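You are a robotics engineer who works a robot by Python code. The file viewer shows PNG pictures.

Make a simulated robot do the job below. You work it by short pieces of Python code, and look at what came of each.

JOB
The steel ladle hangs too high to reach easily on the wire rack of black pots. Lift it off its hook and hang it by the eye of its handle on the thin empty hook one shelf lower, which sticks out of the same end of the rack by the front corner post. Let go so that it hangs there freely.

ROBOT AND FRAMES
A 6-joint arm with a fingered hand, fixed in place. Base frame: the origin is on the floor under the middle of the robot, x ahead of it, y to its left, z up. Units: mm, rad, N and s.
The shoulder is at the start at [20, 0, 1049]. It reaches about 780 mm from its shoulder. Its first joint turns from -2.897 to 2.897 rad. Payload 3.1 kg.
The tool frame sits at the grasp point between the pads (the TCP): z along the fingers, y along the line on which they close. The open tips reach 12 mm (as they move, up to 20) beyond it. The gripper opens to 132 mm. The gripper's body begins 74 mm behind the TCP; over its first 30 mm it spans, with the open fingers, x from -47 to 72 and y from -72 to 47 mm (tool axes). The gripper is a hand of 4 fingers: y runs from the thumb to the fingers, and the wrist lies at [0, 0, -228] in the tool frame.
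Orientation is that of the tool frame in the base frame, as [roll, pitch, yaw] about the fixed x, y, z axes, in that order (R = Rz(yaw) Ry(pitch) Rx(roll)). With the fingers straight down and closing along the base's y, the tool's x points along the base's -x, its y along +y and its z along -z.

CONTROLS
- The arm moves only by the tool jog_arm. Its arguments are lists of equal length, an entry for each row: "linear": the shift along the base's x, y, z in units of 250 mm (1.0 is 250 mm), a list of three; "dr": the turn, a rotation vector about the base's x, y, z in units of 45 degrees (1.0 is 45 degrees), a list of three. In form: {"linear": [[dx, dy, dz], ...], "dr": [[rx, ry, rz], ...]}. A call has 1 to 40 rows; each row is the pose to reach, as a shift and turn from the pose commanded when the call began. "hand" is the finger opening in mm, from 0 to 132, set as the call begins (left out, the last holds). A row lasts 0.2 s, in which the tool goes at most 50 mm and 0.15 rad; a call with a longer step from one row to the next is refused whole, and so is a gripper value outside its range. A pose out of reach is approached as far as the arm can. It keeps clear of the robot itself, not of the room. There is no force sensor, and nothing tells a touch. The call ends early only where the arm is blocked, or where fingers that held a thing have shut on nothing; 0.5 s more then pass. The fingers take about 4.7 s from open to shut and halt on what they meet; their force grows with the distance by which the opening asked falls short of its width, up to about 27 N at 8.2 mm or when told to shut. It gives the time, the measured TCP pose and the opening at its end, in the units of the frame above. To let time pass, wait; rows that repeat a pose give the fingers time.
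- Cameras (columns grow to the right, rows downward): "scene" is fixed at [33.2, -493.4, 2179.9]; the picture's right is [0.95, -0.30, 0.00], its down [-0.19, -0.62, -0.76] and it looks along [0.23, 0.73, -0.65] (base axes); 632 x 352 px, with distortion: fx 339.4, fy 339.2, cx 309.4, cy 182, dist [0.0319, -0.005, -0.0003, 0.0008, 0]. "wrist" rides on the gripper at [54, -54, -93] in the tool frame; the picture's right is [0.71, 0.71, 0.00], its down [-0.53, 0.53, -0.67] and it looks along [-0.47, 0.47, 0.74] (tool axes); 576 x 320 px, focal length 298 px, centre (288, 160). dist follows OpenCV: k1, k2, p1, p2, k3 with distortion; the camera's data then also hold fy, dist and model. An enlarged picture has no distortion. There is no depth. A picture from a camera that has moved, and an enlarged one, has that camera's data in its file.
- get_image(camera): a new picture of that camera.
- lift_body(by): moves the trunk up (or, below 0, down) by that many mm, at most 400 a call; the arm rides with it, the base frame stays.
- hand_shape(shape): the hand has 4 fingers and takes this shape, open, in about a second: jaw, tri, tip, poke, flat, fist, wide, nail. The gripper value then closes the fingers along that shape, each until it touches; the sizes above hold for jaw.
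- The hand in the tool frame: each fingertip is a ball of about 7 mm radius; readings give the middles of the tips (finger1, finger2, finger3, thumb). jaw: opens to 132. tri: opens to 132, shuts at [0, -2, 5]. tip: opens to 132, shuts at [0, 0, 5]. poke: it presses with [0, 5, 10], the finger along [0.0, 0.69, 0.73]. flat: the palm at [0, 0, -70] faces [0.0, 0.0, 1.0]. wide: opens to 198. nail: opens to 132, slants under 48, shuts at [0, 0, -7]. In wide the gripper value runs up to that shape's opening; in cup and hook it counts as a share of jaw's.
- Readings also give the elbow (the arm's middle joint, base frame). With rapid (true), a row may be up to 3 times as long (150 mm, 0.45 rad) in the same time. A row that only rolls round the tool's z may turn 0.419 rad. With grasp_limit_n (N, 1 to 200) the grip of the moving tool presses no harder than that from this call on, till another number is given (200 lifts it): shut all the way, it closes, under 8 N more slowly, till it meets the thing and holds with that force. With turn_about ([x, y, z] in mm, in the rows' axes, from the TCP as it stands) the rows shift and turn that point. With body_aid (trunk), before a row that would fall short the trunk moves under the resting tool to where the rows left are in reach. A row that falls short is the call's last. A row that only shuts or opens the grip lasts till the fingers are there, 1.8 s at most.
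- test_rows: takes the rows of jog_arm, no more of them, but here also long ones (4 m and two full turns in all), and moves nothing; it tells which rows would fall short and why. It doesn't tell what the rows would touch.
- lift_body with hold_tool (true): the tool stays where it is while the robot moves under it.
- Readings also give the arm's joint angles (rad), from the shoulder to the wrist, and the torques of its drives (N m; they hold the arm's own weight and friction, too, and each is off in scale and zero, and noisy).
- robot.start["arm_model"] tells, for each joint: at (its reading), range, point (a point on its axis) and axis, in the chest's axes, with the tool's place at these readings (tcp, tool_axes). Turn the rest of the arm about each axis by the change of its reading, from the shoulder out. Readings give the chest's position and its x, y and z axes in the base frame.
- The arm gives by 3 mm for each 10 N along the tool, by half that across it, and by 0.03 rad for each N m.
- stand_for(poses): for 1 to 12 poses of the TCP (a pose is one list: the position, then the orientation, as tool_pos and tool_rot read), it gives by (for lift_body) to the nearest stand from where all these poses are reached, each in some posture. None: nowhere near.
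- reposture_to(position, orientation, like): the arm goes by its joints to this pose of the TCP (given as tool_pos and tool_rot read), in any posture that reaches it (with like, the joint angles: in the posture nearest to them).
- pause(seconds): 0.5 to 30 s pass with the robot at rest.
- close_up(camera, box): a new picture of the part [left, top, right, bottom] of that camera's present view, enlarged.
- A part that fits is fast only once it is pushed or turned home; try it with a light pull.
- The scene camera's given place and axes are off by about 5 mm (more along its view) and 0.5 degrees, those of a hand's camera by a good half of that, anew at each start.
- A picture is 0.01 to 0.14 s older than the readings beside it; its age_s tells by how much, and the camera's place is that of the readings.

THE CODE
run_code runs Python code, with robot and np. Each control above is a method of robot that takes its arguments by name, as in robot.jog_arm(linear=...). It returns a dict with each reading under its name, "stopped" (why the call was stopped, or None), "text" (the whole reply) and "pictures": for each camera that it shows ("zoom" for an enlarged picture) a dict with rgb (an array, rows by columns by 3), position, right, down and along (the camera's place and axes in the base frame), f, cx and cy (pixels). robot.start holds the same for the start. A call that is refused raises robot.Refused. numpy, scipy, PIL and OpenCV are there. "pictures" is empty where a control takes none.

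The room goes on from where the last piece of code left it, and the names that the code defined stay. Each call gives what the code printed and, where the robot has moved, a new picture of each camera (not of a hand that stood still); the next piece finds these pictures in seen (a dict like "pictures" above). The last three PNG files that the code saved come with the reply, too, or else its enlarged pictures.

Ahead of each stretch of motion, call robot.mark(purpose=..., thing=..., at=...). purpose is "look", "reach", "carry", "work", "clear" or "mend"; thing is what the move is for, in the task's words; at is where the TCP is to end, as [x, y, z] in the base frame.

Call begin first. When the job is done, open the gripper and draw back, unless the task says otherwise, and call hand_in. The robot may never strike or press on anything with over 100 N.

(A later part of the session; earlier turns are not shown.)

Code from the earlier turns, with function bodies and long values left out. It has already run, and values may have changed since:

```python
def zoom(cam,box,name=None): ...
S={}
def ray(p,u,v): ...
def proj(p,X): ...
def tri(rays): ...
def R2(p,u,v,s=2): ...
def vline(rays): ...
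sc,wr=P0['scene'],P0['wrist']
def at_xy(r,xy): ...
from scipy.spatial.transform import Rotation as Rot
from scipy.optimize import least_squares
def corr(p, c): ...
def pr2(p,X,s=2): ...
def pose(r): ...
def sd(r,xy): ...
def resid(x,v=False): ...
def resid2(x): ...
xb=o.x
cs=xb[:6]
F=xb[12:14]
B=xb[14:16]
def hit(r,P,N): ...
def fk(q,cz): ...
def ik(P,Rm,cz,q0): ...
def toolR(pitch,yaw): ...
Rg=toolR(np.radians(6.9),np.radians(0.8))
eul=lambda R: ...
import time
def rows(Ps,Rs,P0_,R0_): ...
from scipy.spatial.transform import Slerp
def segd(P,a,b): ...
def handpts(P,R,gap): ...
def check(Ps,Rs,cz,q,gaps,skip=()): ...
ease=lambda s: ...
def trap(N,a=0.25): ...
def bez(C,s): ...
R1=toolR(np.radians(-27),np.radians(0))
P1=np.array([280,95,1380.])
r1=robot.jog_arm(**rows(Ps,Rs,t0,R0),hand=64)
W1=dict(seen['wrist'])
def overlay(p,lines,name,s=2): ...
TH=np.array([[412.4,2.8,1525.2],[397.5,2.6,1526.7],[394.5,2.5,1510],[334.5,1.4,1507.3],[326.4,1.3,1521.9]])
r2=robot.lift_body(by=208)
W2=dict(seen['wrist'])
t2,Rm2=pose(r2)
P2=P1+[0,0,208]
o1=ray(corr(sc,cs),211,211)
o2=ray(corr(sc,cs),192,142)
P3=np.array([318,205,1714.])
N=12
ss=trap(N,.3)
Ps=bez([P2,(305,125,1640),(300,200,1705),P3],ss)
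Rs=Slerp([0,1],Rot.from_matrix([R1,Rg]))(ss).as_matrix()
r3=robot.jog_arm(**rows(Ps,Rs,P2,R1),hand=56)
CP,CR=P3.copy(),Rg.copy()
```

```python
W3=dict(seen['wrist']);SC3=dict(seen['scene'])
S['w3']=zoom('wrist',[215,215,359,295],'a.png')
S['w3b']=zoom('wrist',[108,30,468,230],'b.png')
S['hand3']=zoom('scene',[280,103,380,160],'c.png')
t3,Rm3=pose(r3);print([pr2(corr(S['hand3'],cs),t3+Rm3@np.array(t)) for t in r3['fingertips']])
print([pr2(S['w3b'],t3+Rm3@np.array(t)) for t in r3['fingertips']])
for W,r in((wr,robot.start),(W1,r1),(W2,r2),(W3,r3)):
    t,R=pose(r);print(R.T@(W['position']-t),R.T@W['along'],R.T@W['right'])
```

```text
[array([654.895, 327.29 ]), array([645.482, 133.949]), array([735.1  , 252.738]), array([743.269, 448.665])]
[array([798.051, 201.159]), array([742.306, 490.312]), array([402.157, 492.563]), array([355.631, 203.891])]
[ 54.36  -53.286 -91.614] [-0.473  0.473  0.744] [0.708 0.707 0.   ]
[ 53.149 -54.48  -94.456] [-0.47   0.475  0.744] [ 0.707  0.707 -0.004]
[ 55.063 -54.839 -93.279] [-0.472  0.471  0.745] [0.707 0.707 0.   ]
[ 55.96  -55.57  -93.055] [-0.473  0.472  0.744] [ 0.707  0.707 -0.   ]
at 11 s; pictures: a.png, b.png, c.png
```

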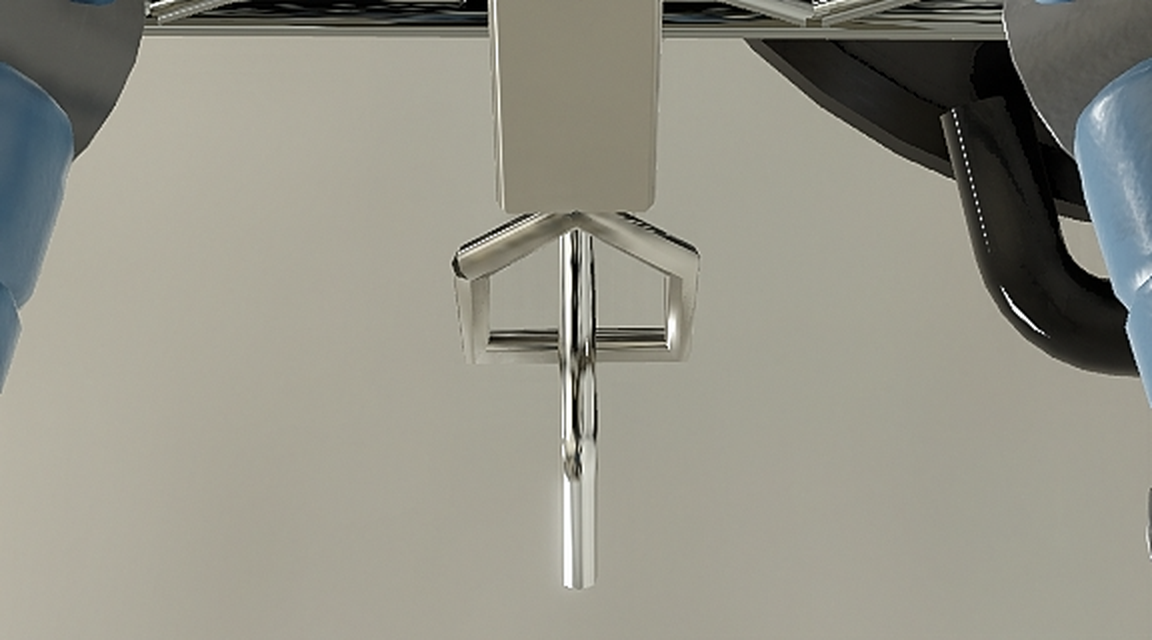

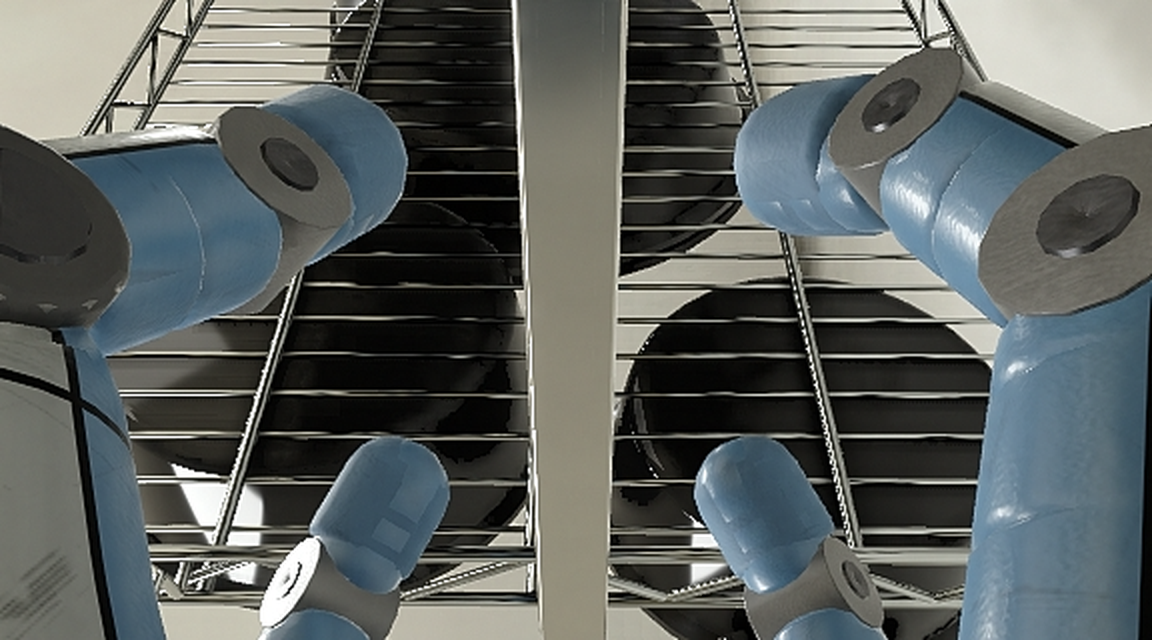

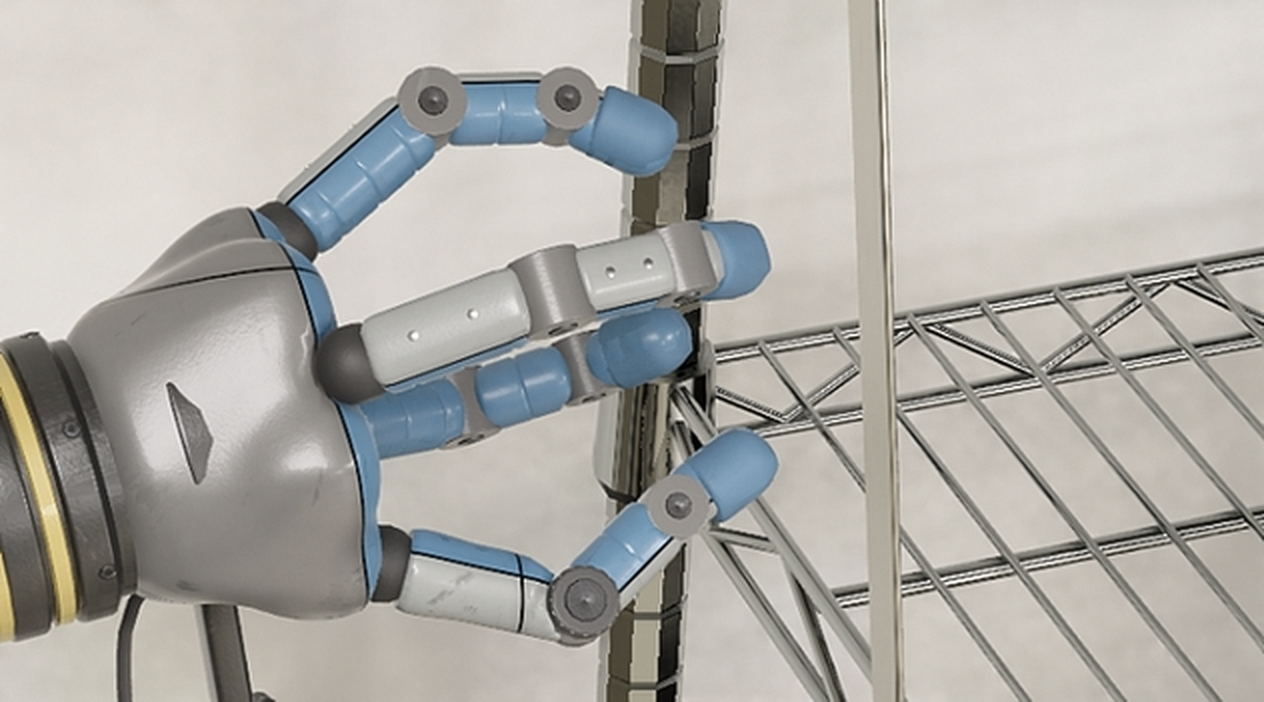

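```python
view={'w0':0,'w1':1,'w2':2,'w3':3,'w3b':3}
FE={ # name: init, observations
 'tb':([393,0,1512],[('hook',618,325,3),('w2',533,45,4)]),
 'tu':([396,0,1528],[('hook',660,230,4),('w2',555,194,4)]),
 'z0':([409,12,1528],[('hook',716,155,4),('w2',677,192,3)]),
 'z1':([408,60,1552],[('w2',1027,370,4),('w1',333,472,4)]),
 'eL':([345,194,1879],[('eye',522,252,3),('w3',478,347,3)]),
 'eR':([345,216,1879],[('eye',445,182,4),('w3',676,344,3)]),
 'eL2':([347,194,1861],[('eye',525,402,3),('w3',468,264,4)]),
 'eR2':([347,216,1861],[('eye',449,325,4),('w3',686,262,4)]),
 'eB':([348,205,1851],[('eye',487,445,4),('w3',577,212,5)]),
 'tip':([324,205,1886],[('eye',305,168,2),('w3',580,578,6)]),
}
names=list(FE)
tipobs=[(0,'hand',robot.start,{0:(238,418),3:(640,618),2:(785,245)}),(1,'hand1',r1,{1:(857,177),2:(950,376),3:(820,552)}),(2,'hand2',r2,{0:(625,408),1:(752,211),2:(850,385),3:(714,582)}),(3,'hand3',r3,{0:(655,343),1:(643,140),2:(735,258),3:(742,465)})]
def unpack(x):
    return x[:23],x[23:47].reshape(4,6),x[47:59].reshape(4,3),x[59:].reshape(-1,3)
def cam(k,x):
    b,pv,_,_=unpack(x)
    return corr(S[k],b[6:12]+pv[view[k]]) if k in view else corr(S[k],b[:6])
def res3(x):
    b,pv,tn,X=unpack(x);b0=b.copy();b0[6:12]+=pv[0]
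    r=resid2(b0);r[6:9]=b[6:9]/.004;r[9:12]=b[9:12]/2.5;r[30:36]=0;r=list(r)
    r+=list((pv/np.array([.002]*3+[.8]*3)).ravel())+list(tn.ravel()/1.0)
    for nme,Xi in zip(names,X):
        for k,u,v,sg in FE[nme][1]: r+=list((pr2(cam(k,x),Xi)-(u,v))/sg)
    for j,k,rr,ob in tipobs:
        t,R=pose(rr)
        for i,uv in ob.items(): r+=list((pr2(cam(k,x),t+tn[j]+R@np.array(rr['fingertips'][i]))-uv)/6)
    return np.array(r)
x0=np.r_[xb,np.zeros(36),np.array([FE[k][0] for k in names],float).ravel()]
o=least_squares(res3,x0,x_scale='jac',loss='soft_l1');xf=o.x
b,pv,tn,X=unpack(xf);print(b,pv,tn,sep='\n');PT=dict(zip(names,X))
for k in PT: print(k,PT[k])
print(o.fun)
cs=b[:6];F=b[12:14];B=b[14:16];e=(B-F)/np.linalg.norm(B-F);e3=np.r_[e,0];n3=np.array([e[1],-e[0],0]);print(e3)
Etop=(PT['eL']+PT['eR'])/2
for k,uv in [('eye',(497,690)),('hand3',(868,10)),('hand3',(877,320)),('hand3',(888,690)),('bowl',(856,20)),('bowl',(860,220))]:
    Xh=hit(R2(cam(k,xf),*uv),Etop,e3);print('handle',Xh,'tool',Rm3.T@(Xh-t3-tn[3]),pr2(cam('w3b',xf),Xh))
for uv in [(866,190),(368,287),(305,168)]: print('hook',hit(R2(cam('eye',xf),*uv),Etop,e3))
for uv in [(618,325),(180,455),(133,393)]: print('thook',hit(R2(cam('hook',xf),*uv),PT['tb'],e3))
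Xh=hit(R2(cam('hand3',xf),877,320),Etop,e3)
for uv in [(512,10),(628,10),(525,320),(618,320),(538,630),(608,630)]: print(hit(R2(cam('w3b',xf),*uv),Xh,Rg[:,2]))
```

```text
[  -0.007    0.006   -0.003   -1.533    1.958   -1.417   -0.001    0.005    0.      -0.515    0.598    3.866  410.84   -33.964  402.654  419.499 1933.764
 1922.003 1555.816 1184.979  755.71   249.247   11.854]
[[-0.     0.     0.    -0.236 -0.031  0.011]
 [ 0.     0.    -0.     0.182 -0.007  0.026]
 [-0.     0.    -0.     0.055  0.226  0.096]
 [ 0.    -0.     0.    -0.058 -0.121  0.084]]
[[-0.208 -0.005 -0.016]
 [ 0.36   0.418  0.499]
 [-0.159  0.033  0.067]
 [-0.467 -0.385 -1.064]]
tb [ 392.67     0.333 1513.397]
tu [ 395.508    0.114 1529.921]
z0 [ 409.08    10.746 1527.826]
z1 [ 406.623   56.155 1550.307]
eL [ 344.409  195.43  1879.948]
eR [ 344.267  216.965 1879.599]
eL2 [ 346.075  194.856 1863.124]
eR2 [ 346.088  217.422 1863.032]
eB [ 347.017  206.134 1853.476]
tip [ 322.734  206.098 1887.613]
[-1.141  0.949 -0.496 -0.383  0.489 -0.202 -0.284  1.317  0.103 -0.206  0.239  1.546  0.133  0.157 -0.755 -0.178  0.925 -0.238 -0.104  0.541 -0.069 -0.092
  0.023  0.075 -0.085 -0.141 -0.069  0.22   0.048  0.072  0.     0.     0.     0.     0.     0.    -1.135 -0.287  0.     0.029  0.559  0.556 -0.269 -0.031
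 -0.656  0.371  0.953 -0.037 -0.481 -1.073  0.443  1.256  0.068 -0.23   0.483 -0.014  0.243 -0.091  0.209  0.131 -0.295 -0.039  0.013  0.017  0.163 -0.069
  0.228 -0.009  0.033 -0.189  0.076 -0.038  0.069  0.283  0.12   0.123 -0.044  0.027 -0.072 -0.151  0.104 -0.208 -0.005 -0.016  0.36   0.418  0.499 -0.159
  0.033  0.067 -0.467 -0.385 -1.064  0.078 -0.419 -0.333 -0.291 -0.041  0.276  0.177  0.157 -0.057  0.591  0.275  0.244 -0.151  0.006  0.187 -0.008 -0.015
 -0.007 -0.009 -0.014  0.221  0.093  0.087  0.142  0.096  0.05   0.072  0.112 -0.199 -0.091 -0.102 -0.164  0.068  0.035  0.046  0.071 -0.151 -0.054 -0.226
 -0.404  0.791 -0.304  0.281  0.138 -0.836  0.073 -0.151  1.056 -0.442  0.71   0.314 -0.579  0.514  0.06  -0.283  0.794 -0.603  0.072  0.68  -0.959 -0.063
 -1.486  0.369  0.207 -0.05   0.373  0.145 -1.56 ]
[-0.018  1.     0.   ]
handle [ 350.864  206.316 1823.673] tool [-73.908  74.963  45.632] [574.703 603.21 ]
handle [ 357.295  206.432 1774.913] tool [-38.992  40.333  46.379] [576.097 448.026]
handle [ 366.049  206.59  1700.405] tool [ 14.269 -12.501  46.455] [579.474  75.659]
handle [ 378.048  206.807 1598.829] tool [ 86.884 -84.533  46.623] [  591.814 -1285.447]
handle [ 378.666  206.818 1598.175] tool [ 87.399 -85.039  47.161] [  591.91  -1299.595]
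handle [ 383.639  206.907 1553.085] tool [ 119.603 -116.987   46.885] [  611.133 -3418.585]
hook [ 390.932  207.039 1877.272]
hook [ 331.084  205.959 1873.522]
hook [ 322.649  205.806 1887.718]
thook [ 392.677    0.333 1513.158]
thook [ 332.865   -0.747 1510.438]
thook [ 324.851   -0.892 1524.986]
[ 367.289  197.151 1691.251]
[ 367.074  213.272 1691.163]
[ 360.926  197.303 1743.809]
[ 360.706  213.663 1743.735]
[ 349.955  197.563 1834.425]
[ 349.727  214.336 1834.377]
at 11 s; pictures: none, as the robot has not moved
```

```python
def go(way,Rw=None,**kw):
    global CP,CR
    way=[np.array(w,float) for w in way];Rw=[CR]*len(way) if Rw is None else Rw
    r=robot.jog_arm(**rows(way,Rw,CP,CR),**kw);print(r['text']);CP,CR=way[-1].copy(),np.array(Rw[-1]);return r
def line(a,b,N): return [np.array(a)+(np.array(b)-a)*s for s in trap(N,.35)]
up=(Rg[:,1]-Rg[:,0])/2**.5;lat=(Rg[:,1]+Rg[:,0])/2**.5
P4=CP+41.8*Rg[:,2]+5*up;print(P4)
tr=robot.test_rows(**rows([P4,P4+[-22,0,25],P4+[-45,0,26]],[Rg]*3,CP,CR))['text'];print(tr)
assert tr.startswith('every')
robot.mark(purpose='reach',thing='steel ladle',at=[float(v) for v in P4])
r4=go(line(CP,P4,6),hand=46)
W4=robot.get_image(camera='wrist')['pictures']['wrist']
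S['w4']=zoom('wrist',[215,240,359,320],'a.png')
S['w4b']=zoom('wrist',[108,30,468,230],'b.png')
S['hand4']=zoom('scene',[315,105,385,145],'c.png')
```

```text
[ 358.893  205.571 1723.986]
every row is in reach
fingertips at the last pose, as now bent (base frame): [[320.0, 230.0, 1726.0], [314.0, 230.0, 1775.0], [315.0, 180.0, 1775.0], [321.0, 180.0, 1726.0]]
t: 12.3
tool_pos: [358.1, 204.0, 1724.2]
tool_rot: [1.41, 0.781, 1.469]
finger_gap: 45.7
shape: jaw
fingertips: [[29.8, -0.2, 4.6], [-0.1, 29.9, 4.7], [-29.3, -0.1, 4.5], [0.2, -28.4, 4.2]]
joint angles: [-1.065, -0.077, 0.0, 1.115, -1.4, 1.066, 0.239]
joint torques: [-0.35, -4.68, 0.02, -2.94, -0.6, -0.42, 0.05]
elbow: [27.0, 8.5, 1534.6]
joints allow a turn about the tool's z of: [2.618, -3.142]
trunk travel left (down, up): [-381.0, 5.0]
chest position: [1.8, 2.7, 1255.3]
chest axes: [[1.0, 0.0, -0.0005], [0.0, 1.0, -0.0011], [0.0005, 0.0011, 1.0]]
at 12 s; pictures: scene, wrist, a.png, b.png, c.png
```

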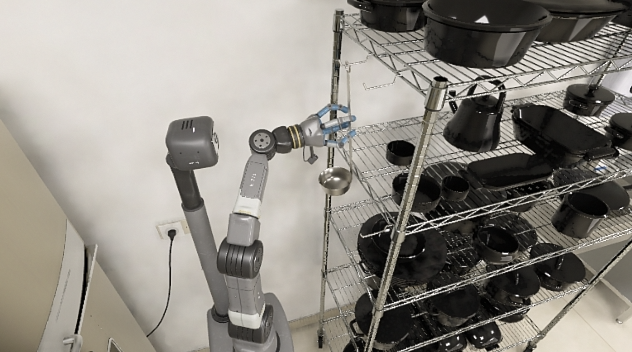

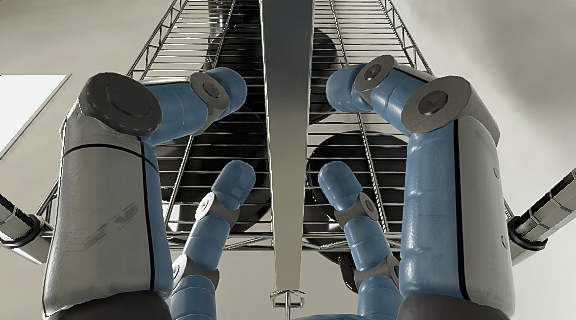

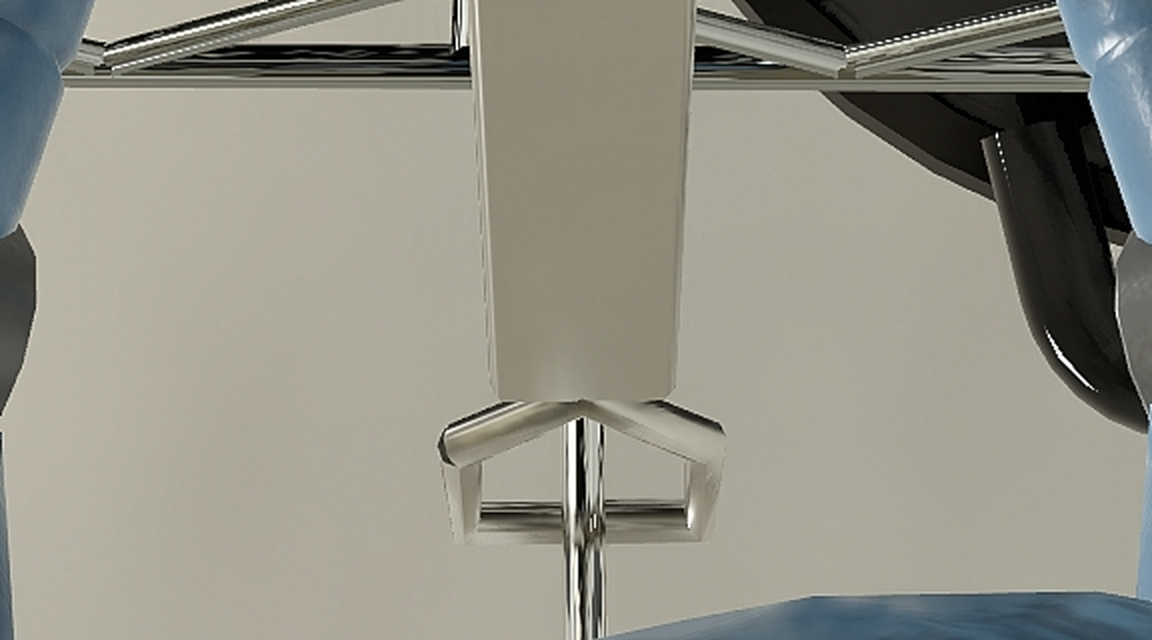

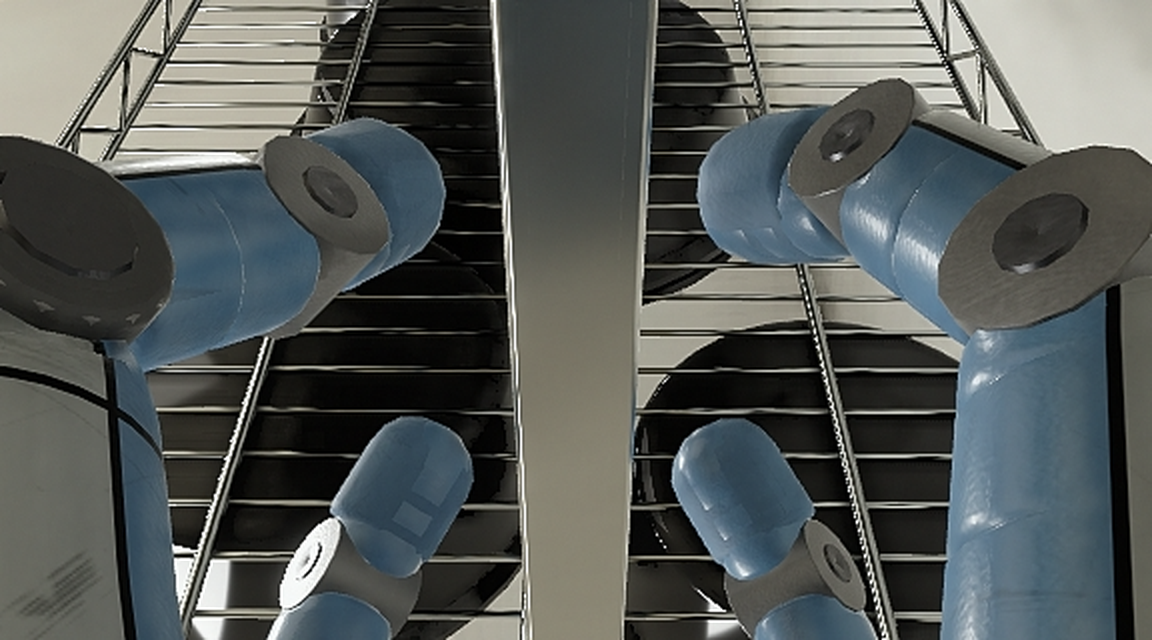

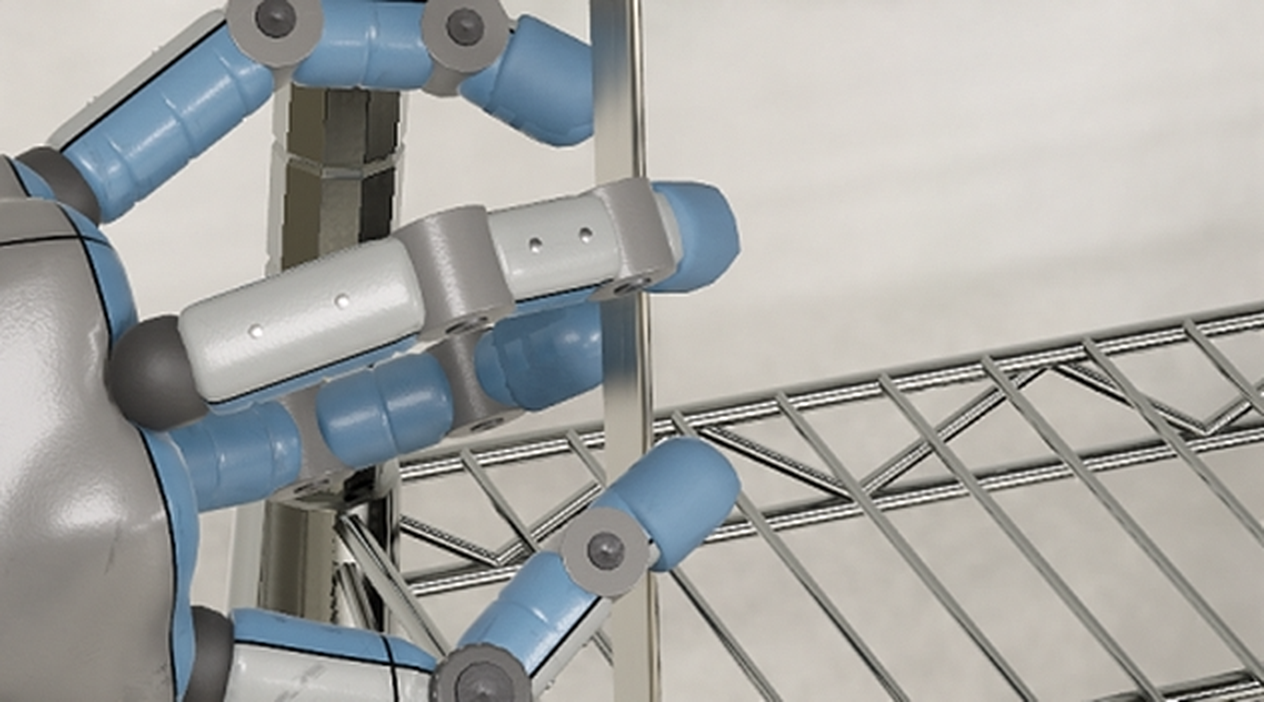

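```python
r5=go([CP],hand=0,grasp_limit_n=15)
def look(n,wbox=[215,240,359,320],sbox=[315,105,385,145],ebox=[325,52,385,86]):
    S['w%d'%n]=zoom('wrist',wbox,'a.png')
    S['hand%d'%n]=zoom('scene',sbox,'b.png')
    S['eye%d'%n]=zoom('scene',ebox,'c.png')
look(5)
```

```text
t: 14.0
tool_pos: [357.9, 203.8, 1724.3]
tool_rot: [1.41, 0.78, 1.469]
finger_gap: 22.6
shape: jaw
fingertips: [[16.9, 0.4, 5.6], [-0.1, 17.2, 4.1], [-15.8, -0.4, 4.9], [-0.8, -16.0, 4.8]]
joint angles: [-1.065, -0.077, 0.0, 1.117, -1.4, 1.068, 0.241]
joint torques: [-0.3, -4.03, 0.16, -3.42, -0.51, -0.46, -0.02]
elbow: [27.0, 8.5, 1534.6]
joints allow a turn about the tool's z of: [2.618, -3.142]
trunk travel left (down, up): [-381.0, 5.0]
chest position: [1.8, 2.6, 1255.3]
chest axes: [[1.0, 0.0, -0.0005], [0.0, 1.0, -0.001], [0.0005, 0.001, 1.0]]
at 14 s; pictures: scene, wrist, a.png, b.png, c.png
```

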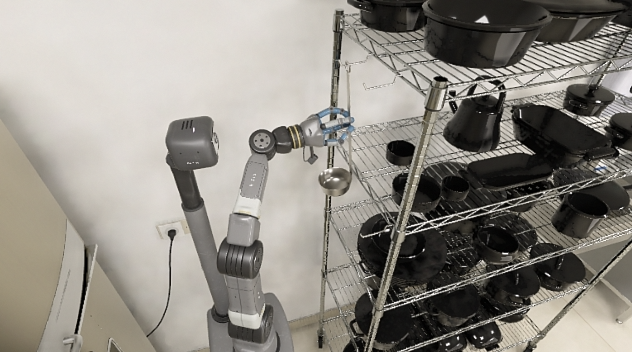

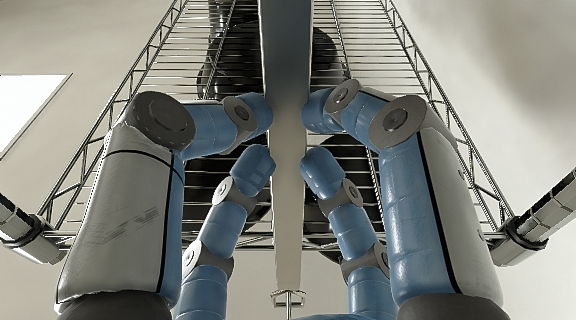

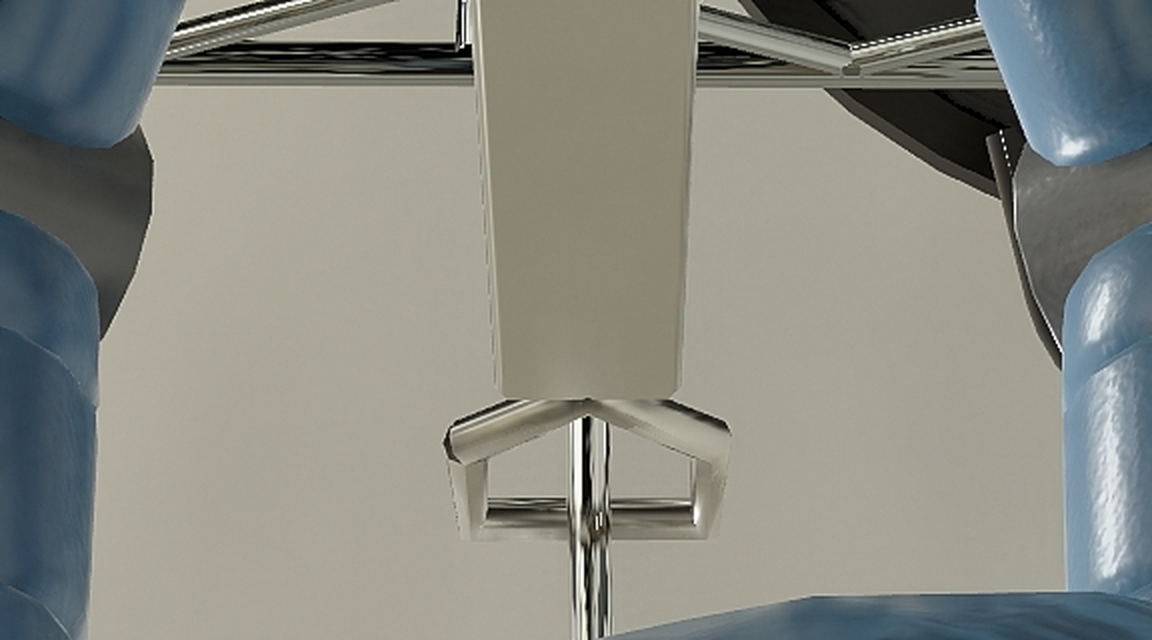

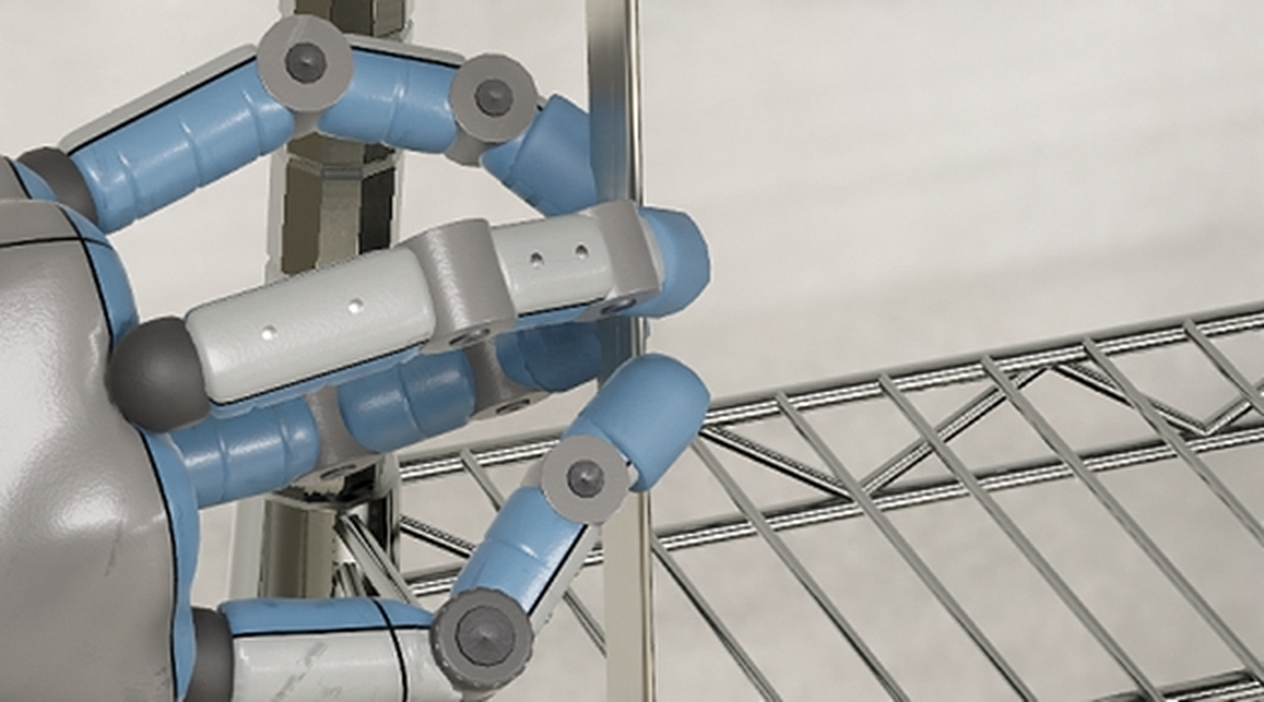

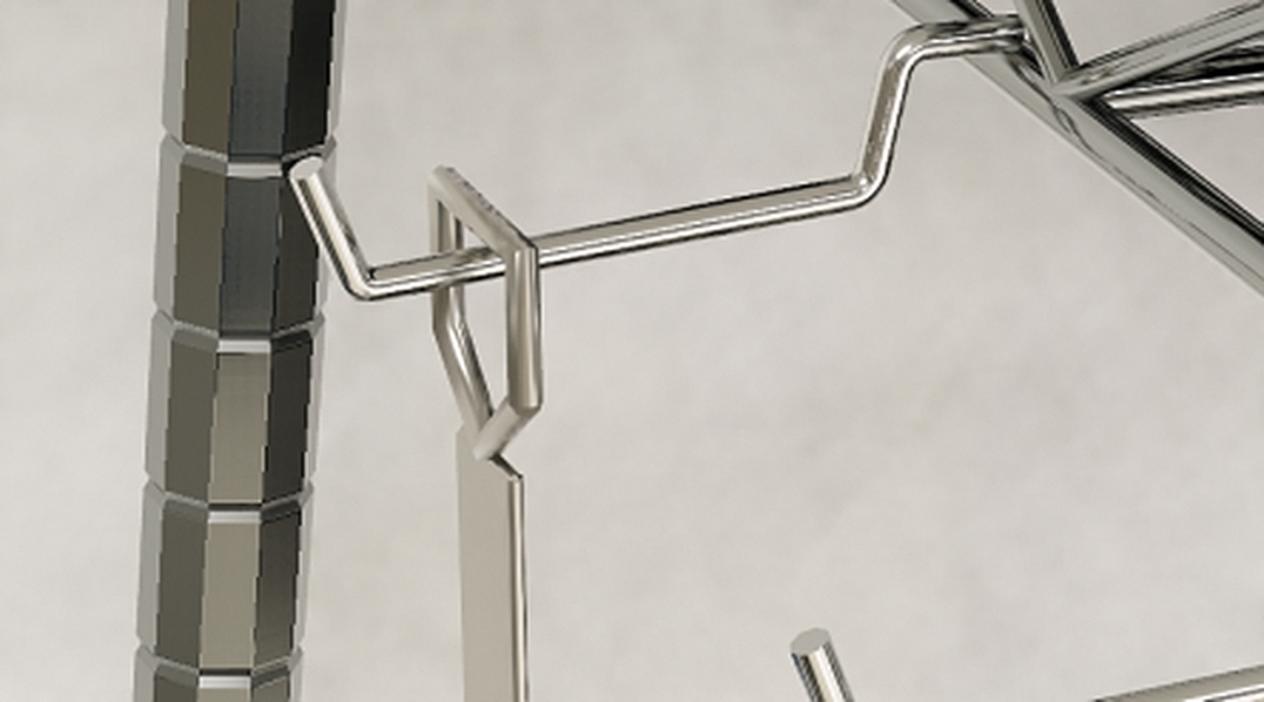

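```python
robot.mark(purpose='carry',thing='steel ladle',at=[362,-1,1361])
r6=go([P4+[-0.3,0,3],P4+[-2,0,7],P4+[-5,0,8.5]])
look(6)
```

```text
t: 15.0
tool_pos: [351.7, 205.0, 1732.9]
tool_rot: [1.407, 0.781, 1.468]
finger_gap: 22.6
shape: jaw
fingertips: [[16.9, 0.4, 5.6], [-0.1, 17.2, 4.1], [-15.8, -0.4, 4.9], [-0.8, -16.0, 4.8]]
joint angles: [-1.084, -0.054, 0.0, 1.049, -1.388, 1.091, 0.194]
joint torques: [-0.22, -4.82, 0.15, -3.57, -0.73, -0.61, -0.01]
elbow: [27.7, 18.4, 1534.8]
joints allow a turn about the tool's z of: [2.793, -3.142]
trunk travel left (down, up): [-381.0, 5.0]
chest position: [1.8, 2.8, 1255.3]
chest axes: [[1.0, 0.0, -0.0005], [0.0, 1.0, -0.0012], [0.0005, 0.0012, 1.0]]
at 15 s; pictures: scene, wrist, a.png, b.png, c.png
```

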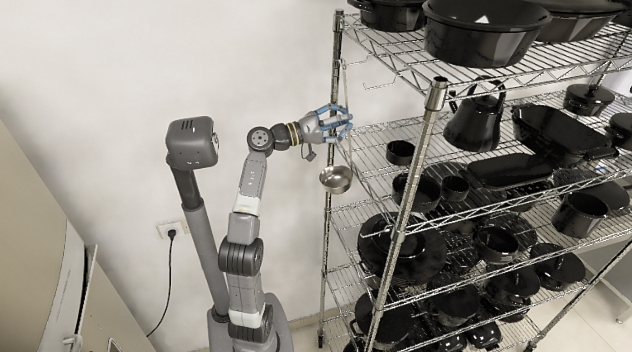

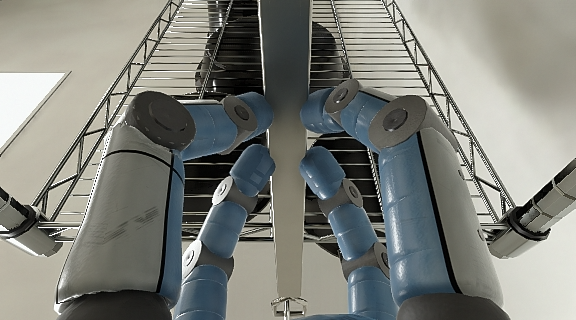

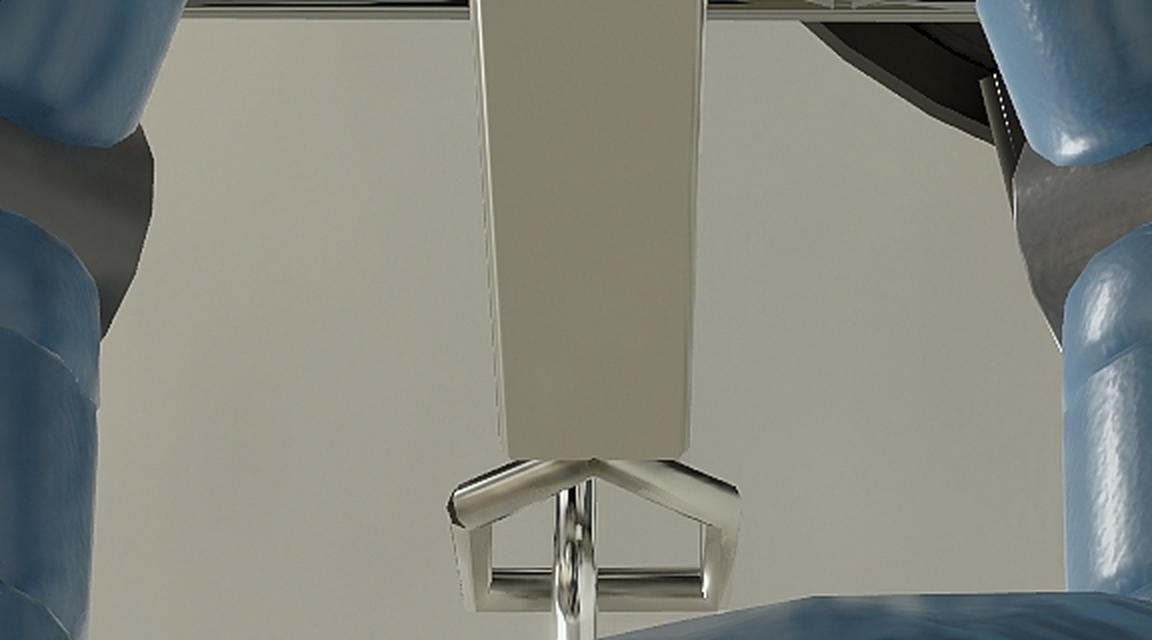

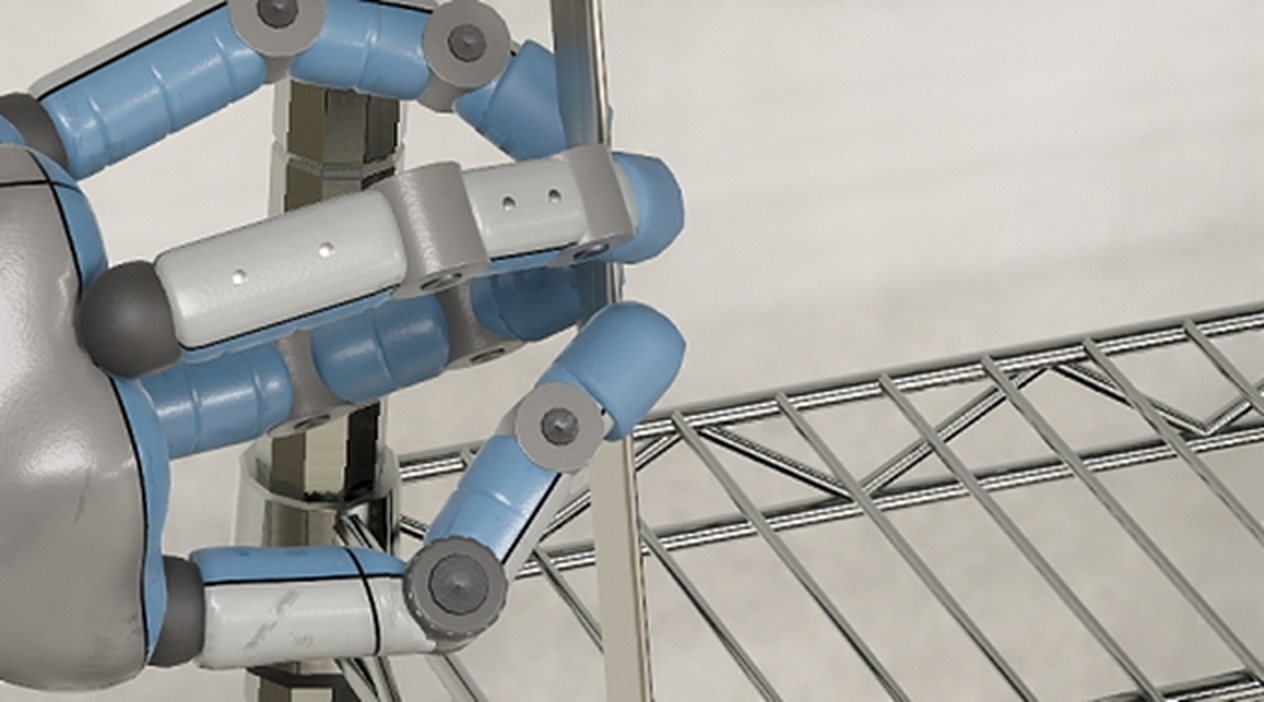

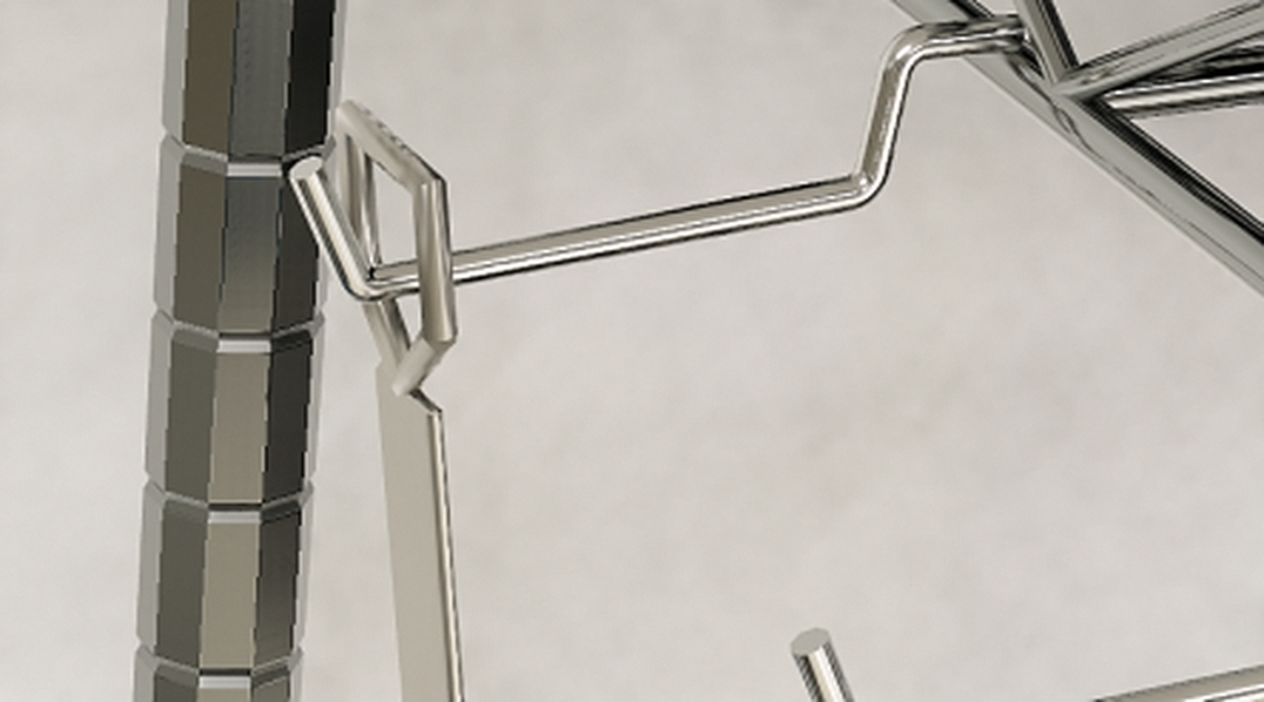

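```python
time.sleep(2)
g=robot.get_image(camera='wrist');print(g['text'])
look(7)
print(np.abs(S['w7']['rgb'].astype(float)-S['w6']['rgb']).mean(),np.abs(S['w5']['rgb'].astype(float)-S['w6']['rgb']).mean())
cw=b[6:12]
def T(ks,us,kw,uw): return tri([R2(corr(S[ks],cs),*us),R2(corr(S[kw],cw),*uw)])
print(T('eye6',(430,185),'w6',(480,595)),T('eye6',(350,115),'w6',(714,594)),T('eye6',(405,380),'w6',(593,458)))
print(T('eye5',(522,252),'w5',(474,523)),T('eye5',(445,182),'w5',(704,523)))
```

```text
taken
10.097347005208333 16.802061631944444
(array([ 332.824,  196.644, 1888.336]), [np.float64(0.632679927715646), np.float64(0.6326799277154952)]) (array([ 332.321,  218.191, 1888.052]), [np.float64(0.3932813091482744), np.float64(0.3932813091483159)]) (array([ 336.46 ,  206.983, 1862.034]), [np.float64(0.2933157324188643), np.float64(0.2933157324188872)])
(array([ 343.569,  195.451, 1880.307]), [np.float64(0.8083118440609375), np.float64(0.8083118440608057)]) (array([ 343.257,  216.967, 1879.996]), [np.float64(0.8463832045880688), np.float64(0.8463832045883383)])
at 15 s; pictures: a.png, b.png, c.png
```

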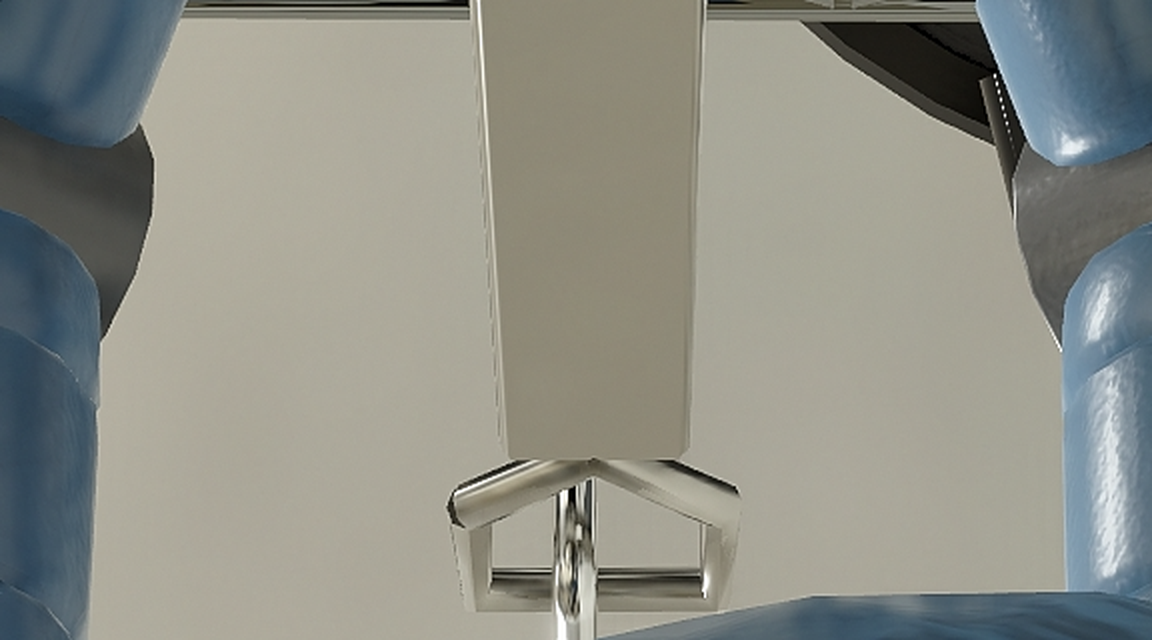

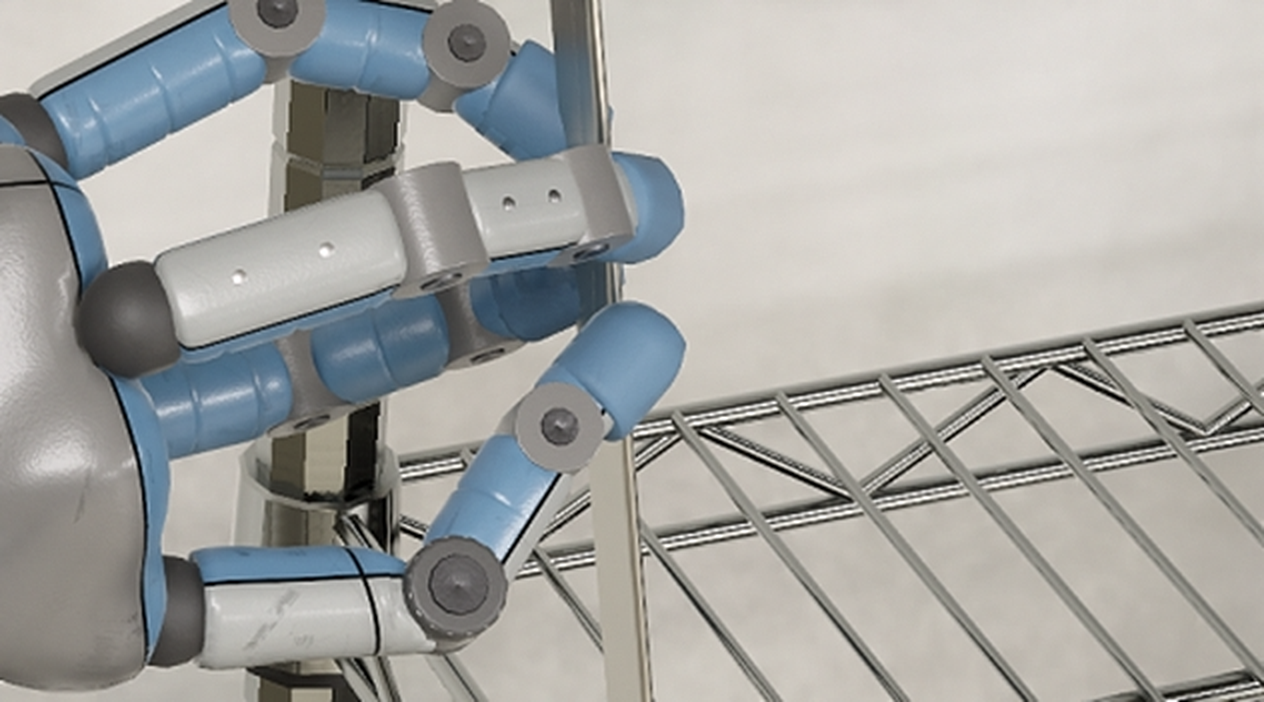

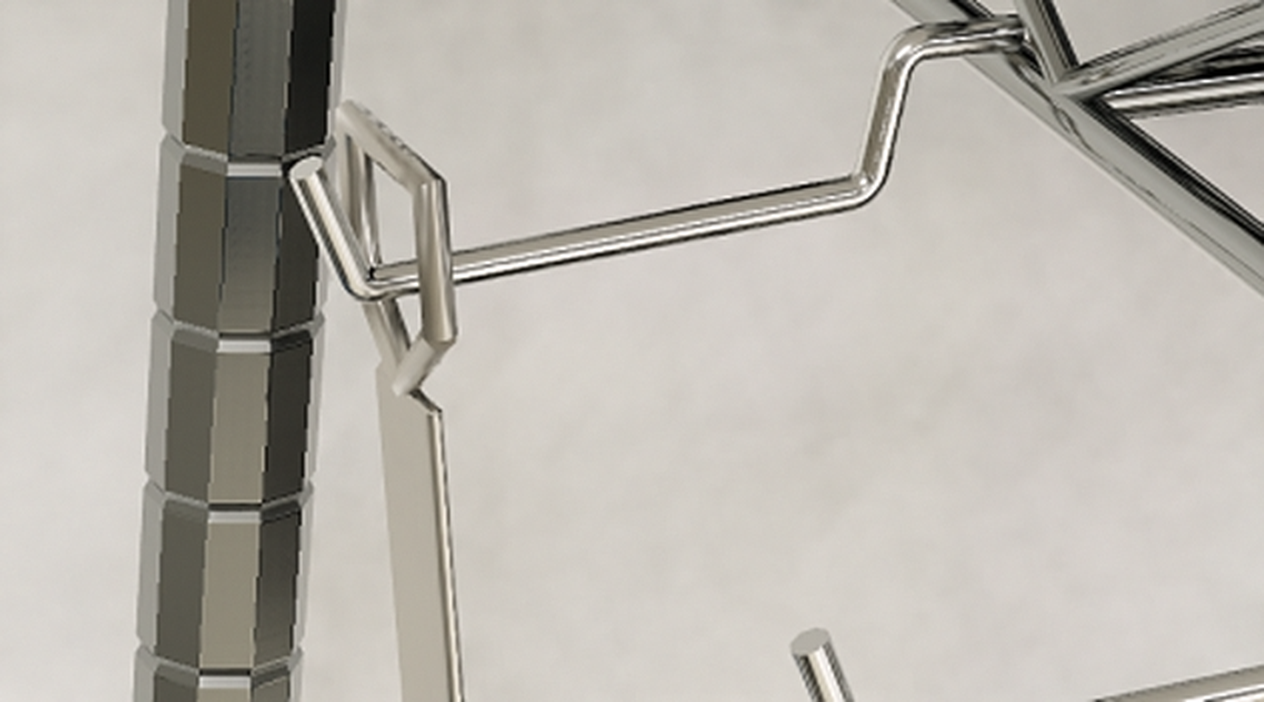

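```python
way=[CP+np.array(d) for d in [(-3,-.5,1.5),(-7,-.8,5),(-11.5,-1,8.5),(-17,-1,11.5),(-25,-1,13),(-33,-1,13),(-37,-1,12.5)]]
tr=robot.test_rows(**rows(way,[CR]*len(way),CP,CR))['text'];print(tr)
print(robot.test_rows(**rows(way+[way[-1]+[3,-100,0],way[-1]+[8,-207,0]],[CR]*(len(way)+2),CP,CR))['text'])
assert tr.startswith('every')
r8=go(way)
look(8,sbox=[300,100,370,140],ebox=[310,45,370,79])
```

```text
every row is in reach
fingertips at the last pose, as now bent (base frame): [[322.0, 216.0, 1734.0], [318.0, 216.0, 1758.0], [320.0, 193.0, 1757.0], [321.0, 193.0, 1734.0]]
every row is in reach
fingertips at the last pose, as now bent (base frame): [[330.0, 9.0, 1734.0], [326.0, 9.0, 1758.0], [328.0, -14.0, 1757.0], [329.0, -14.0, 1734.0]]
t: 16.9
tool_pos: [316.4, 204.8, 1744.9]
tool_rot: [1.407, 0.781, 1.468]
finger_gap: 22.6
shape: jaw
fingertips: [[16.9, 0.4, 5.6], [-0.1, 17.2, 4.1], [-15.8, -0.4, 4.9], [-0.8, -16.0, 4.8]]
joint angles: [-1.237, -0.075, 0.0, 1.014, -1.459, 1.223, 0.154]
joint torques: [0.24, -4.01, 0.1, -3.43, -0.75, -0.76, -0.01]
elbow: [22.6, 11.6, 1532.9]
joints allow a turn about the tool's z of: [2.793, -3.142]
trunk travel left (down, up): [-381.0, 5.0]
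chest position: [1.7, 2.8, 1255.3]
chest axes: [[1.0, 0.0, -0.0004], [0.0, 1.0, -0.0012], [0.0004, 0.0012, 1.0]]
at 17 s; pictures: scene, wrist, a.png, b.png, c.png
```

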